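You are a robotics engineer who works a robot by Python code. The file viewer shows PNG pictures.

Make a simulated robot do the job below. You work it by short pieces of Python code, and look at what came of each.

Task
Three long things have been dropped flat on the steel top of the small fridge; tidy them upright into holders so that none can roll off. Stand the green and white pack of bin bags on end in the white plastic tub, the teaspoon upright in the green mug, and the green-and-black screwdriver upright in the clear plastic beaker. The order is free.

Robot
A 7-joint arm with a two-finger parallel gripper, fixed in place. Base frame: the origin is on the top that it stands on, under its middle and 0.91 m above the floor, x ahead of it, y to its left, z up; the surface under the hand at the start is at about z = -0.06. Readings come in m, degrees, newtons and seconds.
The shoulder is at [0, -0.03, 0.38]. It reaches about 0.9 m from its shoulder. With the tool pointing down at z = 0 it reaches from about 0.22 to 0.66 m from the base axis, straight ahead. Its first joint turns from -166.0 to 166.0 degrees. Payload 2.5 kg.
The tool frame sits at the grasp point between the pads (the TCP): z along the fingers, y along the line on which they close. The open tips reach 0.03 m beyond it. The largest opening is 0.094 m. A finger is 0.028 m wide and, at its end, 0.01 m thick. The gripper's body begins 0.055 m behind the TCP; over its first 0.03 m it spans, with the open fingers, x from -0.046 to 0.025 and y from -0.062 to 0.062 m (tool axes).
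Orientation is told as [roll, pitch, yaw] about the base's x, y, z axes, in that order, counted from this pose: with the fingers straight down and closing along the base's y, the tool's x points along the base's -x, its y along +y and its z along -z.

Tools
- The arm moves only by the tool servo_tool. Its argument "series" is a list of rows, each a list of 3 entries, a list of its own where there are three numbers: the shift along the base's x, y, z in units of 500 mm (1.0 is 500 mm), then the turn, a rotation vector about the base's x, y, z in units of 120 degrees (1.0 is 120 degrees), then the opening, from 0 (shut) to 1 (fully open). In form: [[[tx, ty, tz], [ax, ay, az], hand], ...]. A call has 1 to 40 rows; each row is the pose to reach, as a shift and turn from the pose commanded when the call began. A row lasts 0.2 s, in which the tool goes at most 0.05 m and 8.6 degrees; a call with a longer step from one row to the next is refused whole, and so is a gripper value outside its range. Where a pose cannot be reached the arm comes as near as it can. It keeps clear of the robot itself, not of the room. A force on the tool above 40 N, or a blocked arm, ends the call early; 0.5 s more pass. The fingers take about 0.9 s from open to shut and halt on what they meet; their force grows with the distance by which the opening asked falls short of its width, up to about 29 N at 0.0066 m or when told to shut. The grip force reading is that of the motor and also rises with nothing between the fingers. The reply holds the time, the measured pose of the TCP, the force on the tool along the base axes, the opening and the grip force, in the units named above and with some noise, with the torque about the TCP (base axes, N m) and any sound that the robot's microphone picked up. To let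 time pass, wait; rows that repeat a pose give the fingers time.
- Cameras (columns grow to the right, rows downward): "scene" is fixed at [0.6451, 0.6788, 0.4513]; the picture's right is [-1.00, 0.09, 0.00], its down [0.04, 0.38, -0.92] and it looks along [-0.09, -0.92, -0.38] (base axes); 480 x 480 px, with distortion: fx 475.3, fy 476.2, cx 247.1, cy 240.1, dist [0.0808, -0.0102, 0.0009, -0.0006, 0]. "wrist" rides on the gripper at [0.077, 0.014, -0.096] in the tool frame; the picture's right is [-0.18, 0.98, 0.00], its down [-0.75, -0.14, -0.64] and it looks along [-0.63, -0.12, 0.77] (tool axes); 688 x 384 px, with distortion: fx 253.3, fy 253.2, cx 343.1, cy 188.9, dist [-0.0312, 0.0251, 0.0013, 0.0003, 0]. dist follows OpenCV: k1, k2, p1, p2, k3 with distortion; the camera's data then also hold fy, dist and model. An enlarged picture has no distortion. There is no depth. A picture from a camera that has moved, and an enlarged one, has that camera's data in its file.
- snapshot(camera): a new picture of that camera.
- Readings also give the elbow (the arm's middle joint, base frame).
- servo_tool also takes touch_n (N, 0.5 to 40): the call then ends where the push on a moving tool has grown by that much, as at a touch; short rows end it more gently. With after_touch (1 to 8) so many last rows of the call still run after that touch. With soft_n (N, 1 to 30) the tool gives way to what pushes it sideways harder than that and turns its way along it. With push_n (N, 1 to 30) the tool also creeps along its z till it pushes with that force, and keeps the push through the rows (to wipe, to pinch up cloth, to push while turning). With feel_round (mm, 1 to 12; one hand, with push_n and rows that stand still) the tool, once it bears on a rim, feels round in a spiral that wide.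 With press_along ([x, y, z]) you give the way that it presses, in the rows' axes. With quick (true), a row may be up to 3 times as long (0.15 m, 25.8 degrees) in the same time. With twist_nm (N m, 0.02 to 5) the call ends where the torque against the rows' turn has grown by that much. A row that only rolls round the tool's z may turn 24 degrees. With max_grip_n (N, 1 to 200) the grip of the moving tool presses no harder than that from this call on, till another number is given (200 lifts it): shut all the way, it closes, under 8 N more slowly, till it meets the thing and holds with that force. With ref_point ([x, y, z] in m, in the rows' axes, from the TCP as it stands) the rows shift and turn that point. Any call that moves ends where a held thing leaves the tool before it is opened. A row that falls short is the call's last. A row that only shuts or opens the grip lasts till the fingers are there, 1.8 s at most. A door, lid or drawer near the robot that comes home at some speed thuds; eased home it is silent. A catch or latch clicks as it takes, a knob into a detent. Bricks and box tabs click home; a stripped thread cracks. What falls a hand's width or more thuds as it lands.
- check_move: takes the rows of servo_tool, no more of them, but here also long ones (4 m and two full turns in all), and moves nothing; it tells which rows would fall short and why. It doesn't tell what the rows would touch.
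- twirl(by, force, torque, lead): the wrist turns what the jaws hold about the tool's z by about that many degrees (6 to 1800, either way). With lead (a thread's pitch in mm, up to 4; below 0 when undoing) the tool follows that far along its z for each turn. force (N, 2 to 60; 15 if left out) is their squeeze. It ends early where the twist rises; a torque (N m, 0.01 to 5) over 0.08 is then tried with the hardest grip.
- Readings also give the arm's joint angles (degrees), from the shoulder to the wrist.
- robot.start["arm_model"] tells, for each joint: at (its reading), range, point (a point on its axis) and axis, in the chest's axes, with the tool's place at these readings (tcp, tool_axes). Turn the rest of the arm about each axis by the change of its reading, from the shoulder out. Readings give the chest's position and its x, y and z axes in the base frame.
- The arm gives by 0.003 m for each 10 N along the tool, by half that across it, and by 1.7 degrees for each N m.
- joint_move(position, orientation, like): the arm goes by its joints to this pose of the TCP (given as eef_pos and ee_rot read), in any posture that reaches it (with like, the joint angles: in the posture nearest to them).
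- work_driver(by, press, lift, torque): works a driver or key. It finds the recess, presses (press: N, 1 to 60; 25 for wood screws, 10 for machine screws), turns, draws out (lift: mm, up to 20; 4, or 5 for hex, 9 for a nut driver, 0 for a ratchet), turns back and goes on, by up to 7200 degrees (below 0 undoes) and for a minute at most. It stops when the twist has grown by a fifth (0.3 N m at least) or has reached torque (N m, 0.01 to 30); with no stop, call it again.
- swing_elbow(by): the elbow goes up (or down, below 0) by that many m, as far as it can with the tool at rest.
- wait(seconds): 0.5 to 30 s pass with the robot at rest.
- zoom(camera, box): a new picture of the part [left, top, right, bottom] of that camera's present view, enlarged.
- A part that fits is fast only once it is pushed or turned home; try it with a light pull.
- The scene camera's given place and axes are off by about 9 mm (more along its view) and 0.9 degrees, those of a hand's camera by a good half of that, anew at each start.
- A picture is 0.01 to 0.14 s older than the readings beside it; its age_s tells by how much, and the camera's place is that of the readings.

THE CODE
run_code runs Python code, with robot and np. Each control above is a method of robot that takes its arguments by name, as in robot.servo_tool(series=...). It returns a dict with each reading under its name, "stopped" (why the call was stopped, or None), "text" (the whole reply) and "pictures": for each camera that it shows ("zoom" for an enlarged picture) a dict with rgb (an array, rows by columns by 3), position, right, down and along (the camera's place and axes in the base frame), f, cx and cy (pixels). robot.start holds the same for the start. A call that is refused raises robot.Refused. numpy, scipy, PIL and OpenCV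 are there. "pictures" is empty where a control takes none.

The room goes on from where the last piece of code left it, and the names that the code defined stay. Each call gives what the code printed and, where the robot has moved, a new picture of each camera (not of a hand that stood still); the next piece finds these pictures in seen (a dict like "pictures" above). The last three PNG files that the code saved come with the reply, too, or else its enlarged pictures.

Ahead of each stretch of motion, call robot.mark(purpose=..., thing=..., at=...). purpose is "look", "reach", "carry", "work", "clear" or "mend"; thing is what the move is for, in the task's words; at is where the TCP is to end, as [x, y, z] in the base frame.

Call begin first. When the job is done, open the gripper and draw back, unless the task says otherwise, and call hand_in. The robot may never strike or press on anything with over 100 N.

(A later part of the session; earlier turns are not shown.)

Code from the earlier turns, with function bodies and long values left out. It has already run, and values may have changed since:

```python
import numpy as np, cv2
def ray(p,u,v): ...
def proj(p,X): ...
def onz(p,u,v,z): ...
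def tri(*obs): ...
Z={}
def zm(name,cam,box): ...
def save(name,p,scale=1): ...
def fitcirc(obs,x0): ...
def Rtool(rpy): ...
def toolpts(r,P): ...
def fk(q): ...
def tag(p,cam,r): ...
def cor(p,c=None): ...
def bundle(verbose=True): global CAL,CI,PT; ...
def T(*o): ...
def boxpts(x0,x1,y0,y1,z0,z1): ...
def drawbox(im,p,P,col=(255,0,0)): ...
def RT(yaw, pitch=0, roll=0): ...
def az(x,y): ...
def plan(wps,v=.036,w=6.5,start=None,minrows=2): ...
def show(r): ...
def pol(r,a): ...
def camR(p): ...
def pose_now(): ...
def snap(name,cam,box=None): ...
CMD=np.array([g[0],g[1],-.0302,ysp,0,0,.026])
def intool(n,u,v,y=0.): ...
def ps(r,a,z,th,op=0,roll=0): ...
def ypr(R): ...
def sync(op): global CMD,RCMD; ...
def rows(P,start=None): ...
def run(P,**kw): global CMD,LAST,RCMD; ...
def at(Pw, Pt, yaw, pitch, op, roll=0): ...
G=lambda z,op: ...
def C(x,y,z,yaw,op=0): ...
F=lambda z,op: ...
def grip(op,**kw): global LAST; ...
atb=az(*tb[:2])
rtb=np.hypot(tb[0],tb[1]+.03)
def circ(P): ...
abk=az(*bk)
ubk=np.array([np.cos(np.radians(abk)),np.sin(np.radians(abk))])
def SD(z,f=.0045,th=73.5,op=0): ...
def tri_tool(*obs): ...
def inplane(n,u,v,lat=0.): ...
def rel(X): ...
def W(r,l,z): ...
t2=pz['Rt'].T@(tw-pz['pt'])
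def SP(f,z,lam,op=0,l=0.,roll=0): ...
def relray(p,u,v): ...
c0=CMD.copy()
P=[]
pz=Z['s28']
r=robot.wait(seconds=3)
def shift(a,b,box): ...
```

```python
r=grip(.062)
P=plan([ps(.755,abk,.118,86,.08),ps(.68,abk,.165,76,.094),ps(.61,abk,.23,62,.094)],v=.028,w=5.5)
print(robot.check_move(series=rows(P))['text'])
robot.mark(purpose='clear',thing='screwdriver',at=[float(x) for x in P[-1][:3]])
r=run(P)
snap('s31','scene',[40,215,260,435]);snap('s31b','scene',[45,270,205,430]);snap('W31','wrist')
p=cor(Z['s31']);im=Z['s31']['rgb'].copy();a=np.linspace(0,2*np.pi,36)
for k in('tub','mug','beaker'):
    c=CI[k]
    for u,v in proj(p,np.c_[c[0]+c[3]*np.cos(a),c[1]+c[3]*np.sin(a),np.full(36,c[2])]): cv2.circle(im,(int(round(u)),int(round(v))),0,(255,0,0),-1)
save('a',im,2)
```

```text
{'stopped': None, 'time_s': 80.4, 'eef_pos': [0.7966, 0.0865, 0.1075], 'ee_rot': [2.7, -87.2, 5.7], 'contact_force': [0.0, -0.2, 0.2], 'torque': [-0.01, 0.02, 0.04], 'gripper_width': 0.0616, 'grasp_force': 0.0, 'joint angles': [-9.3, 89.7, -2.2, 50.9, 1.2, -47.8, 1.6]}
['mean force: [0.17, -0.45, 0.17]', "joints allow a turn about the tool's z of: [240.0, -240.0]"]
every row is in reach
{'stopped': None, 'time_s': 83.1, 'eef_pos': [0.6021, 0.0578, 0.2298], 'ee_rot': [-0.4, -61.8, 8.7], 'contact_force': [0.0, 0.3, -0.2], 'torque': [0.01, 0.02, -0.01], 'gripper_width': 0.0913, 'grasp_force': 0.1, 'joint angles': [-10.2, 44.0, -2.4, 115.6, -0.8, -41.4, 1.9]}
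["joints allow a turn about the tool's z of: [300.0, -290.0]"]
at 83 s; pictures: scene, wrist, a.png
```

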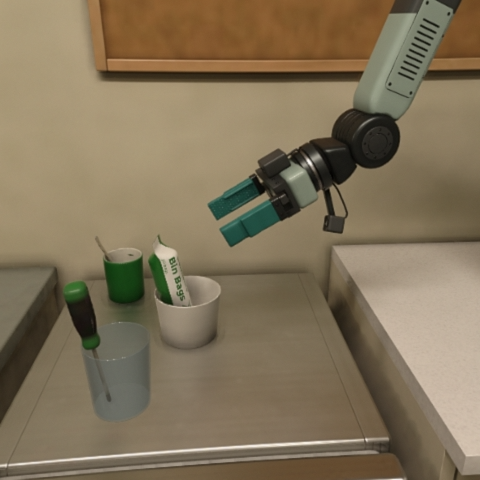

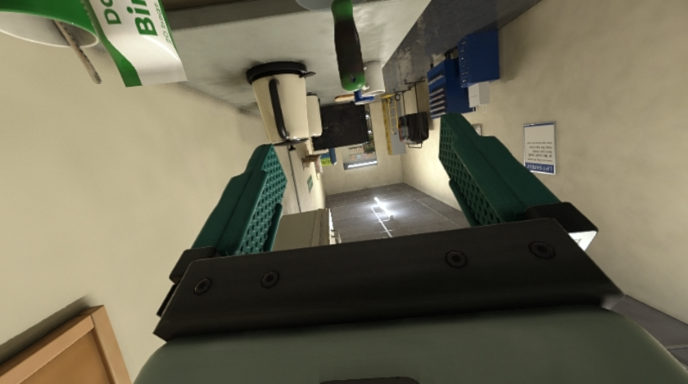

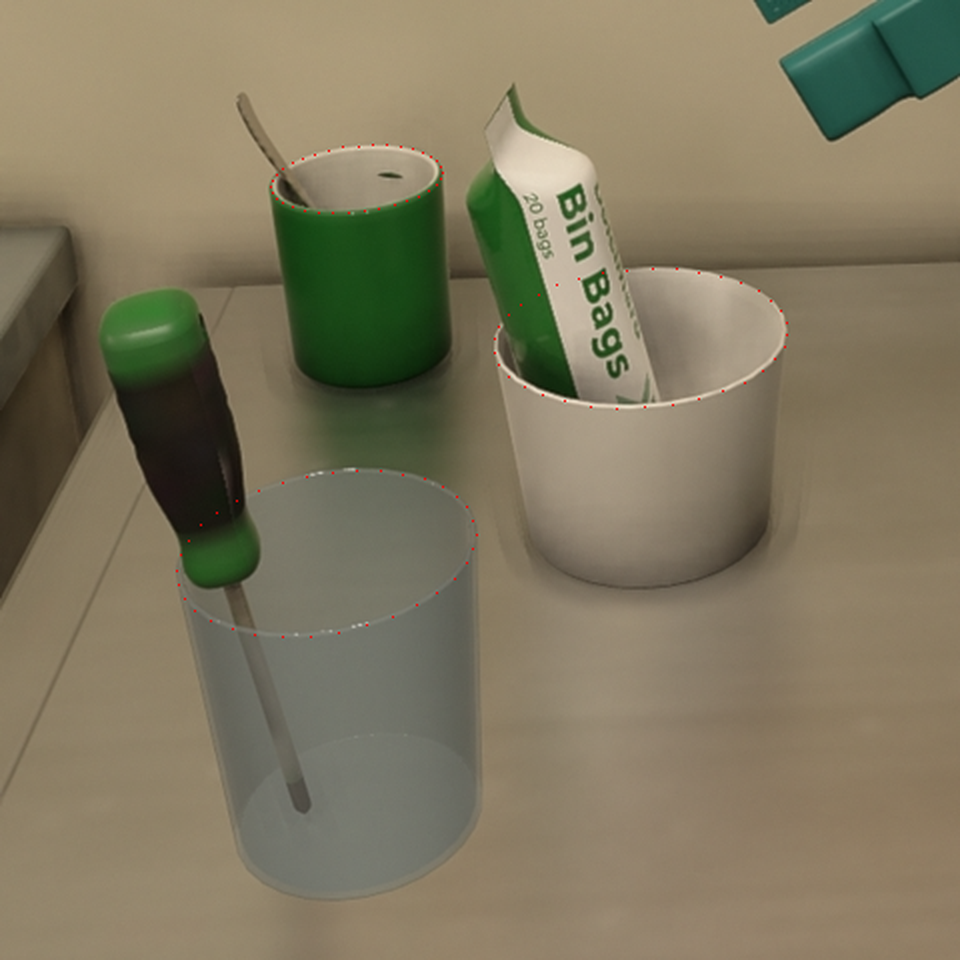

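```python
A=inplane('s31',152,406);B=inplane('s31',73,152);print('screwdriver tip',A,'before',inplane('s30',222,382),'lean',np.degrees(np.arctan2(*(B-A))))
Xs,e=T(('s31',121,47),('W31',99,83));print('spoon end',Xs,e,'lean',np.degrees(np.arccos((Xs[2]+.054)/.139)))
c1,e1=T(('s31',242,65),('W31',187,81));c2,e2=T(('s31',257,41),('W31',128,86));top=(c1+c2)/2
foot=np.array([*pol(rtb+.015,atb),-.057]);d=top-foot;print('pack top',top,e1,e2,'length',np.linalg.norm(d),'lean',np.degrees(np.arccos(d[2]/np.linalg.norm(d))))
```

```text
screwdriver tip [ 0.0182 -0.0562] before [ 0.0182 -0.0566] lean 7.587711494442989
spoon end [ 0.8692 -0.2513  0.0775] [0.00026538965957335805, 0.0002653896595732536] lean 18.854343335832095
pack top [ 0.7337 -0.097   0.131 ] [0.0006690679404133981, 0.0006690679404133854] [0.00011494031060957693, 0.00011494031060958488] length 0.1914480459218188 lean 10.949918357920119
at 83 s; pictures: none, as the robot has not moved
```

Request:
hand_in()

```text
Handed in.
```

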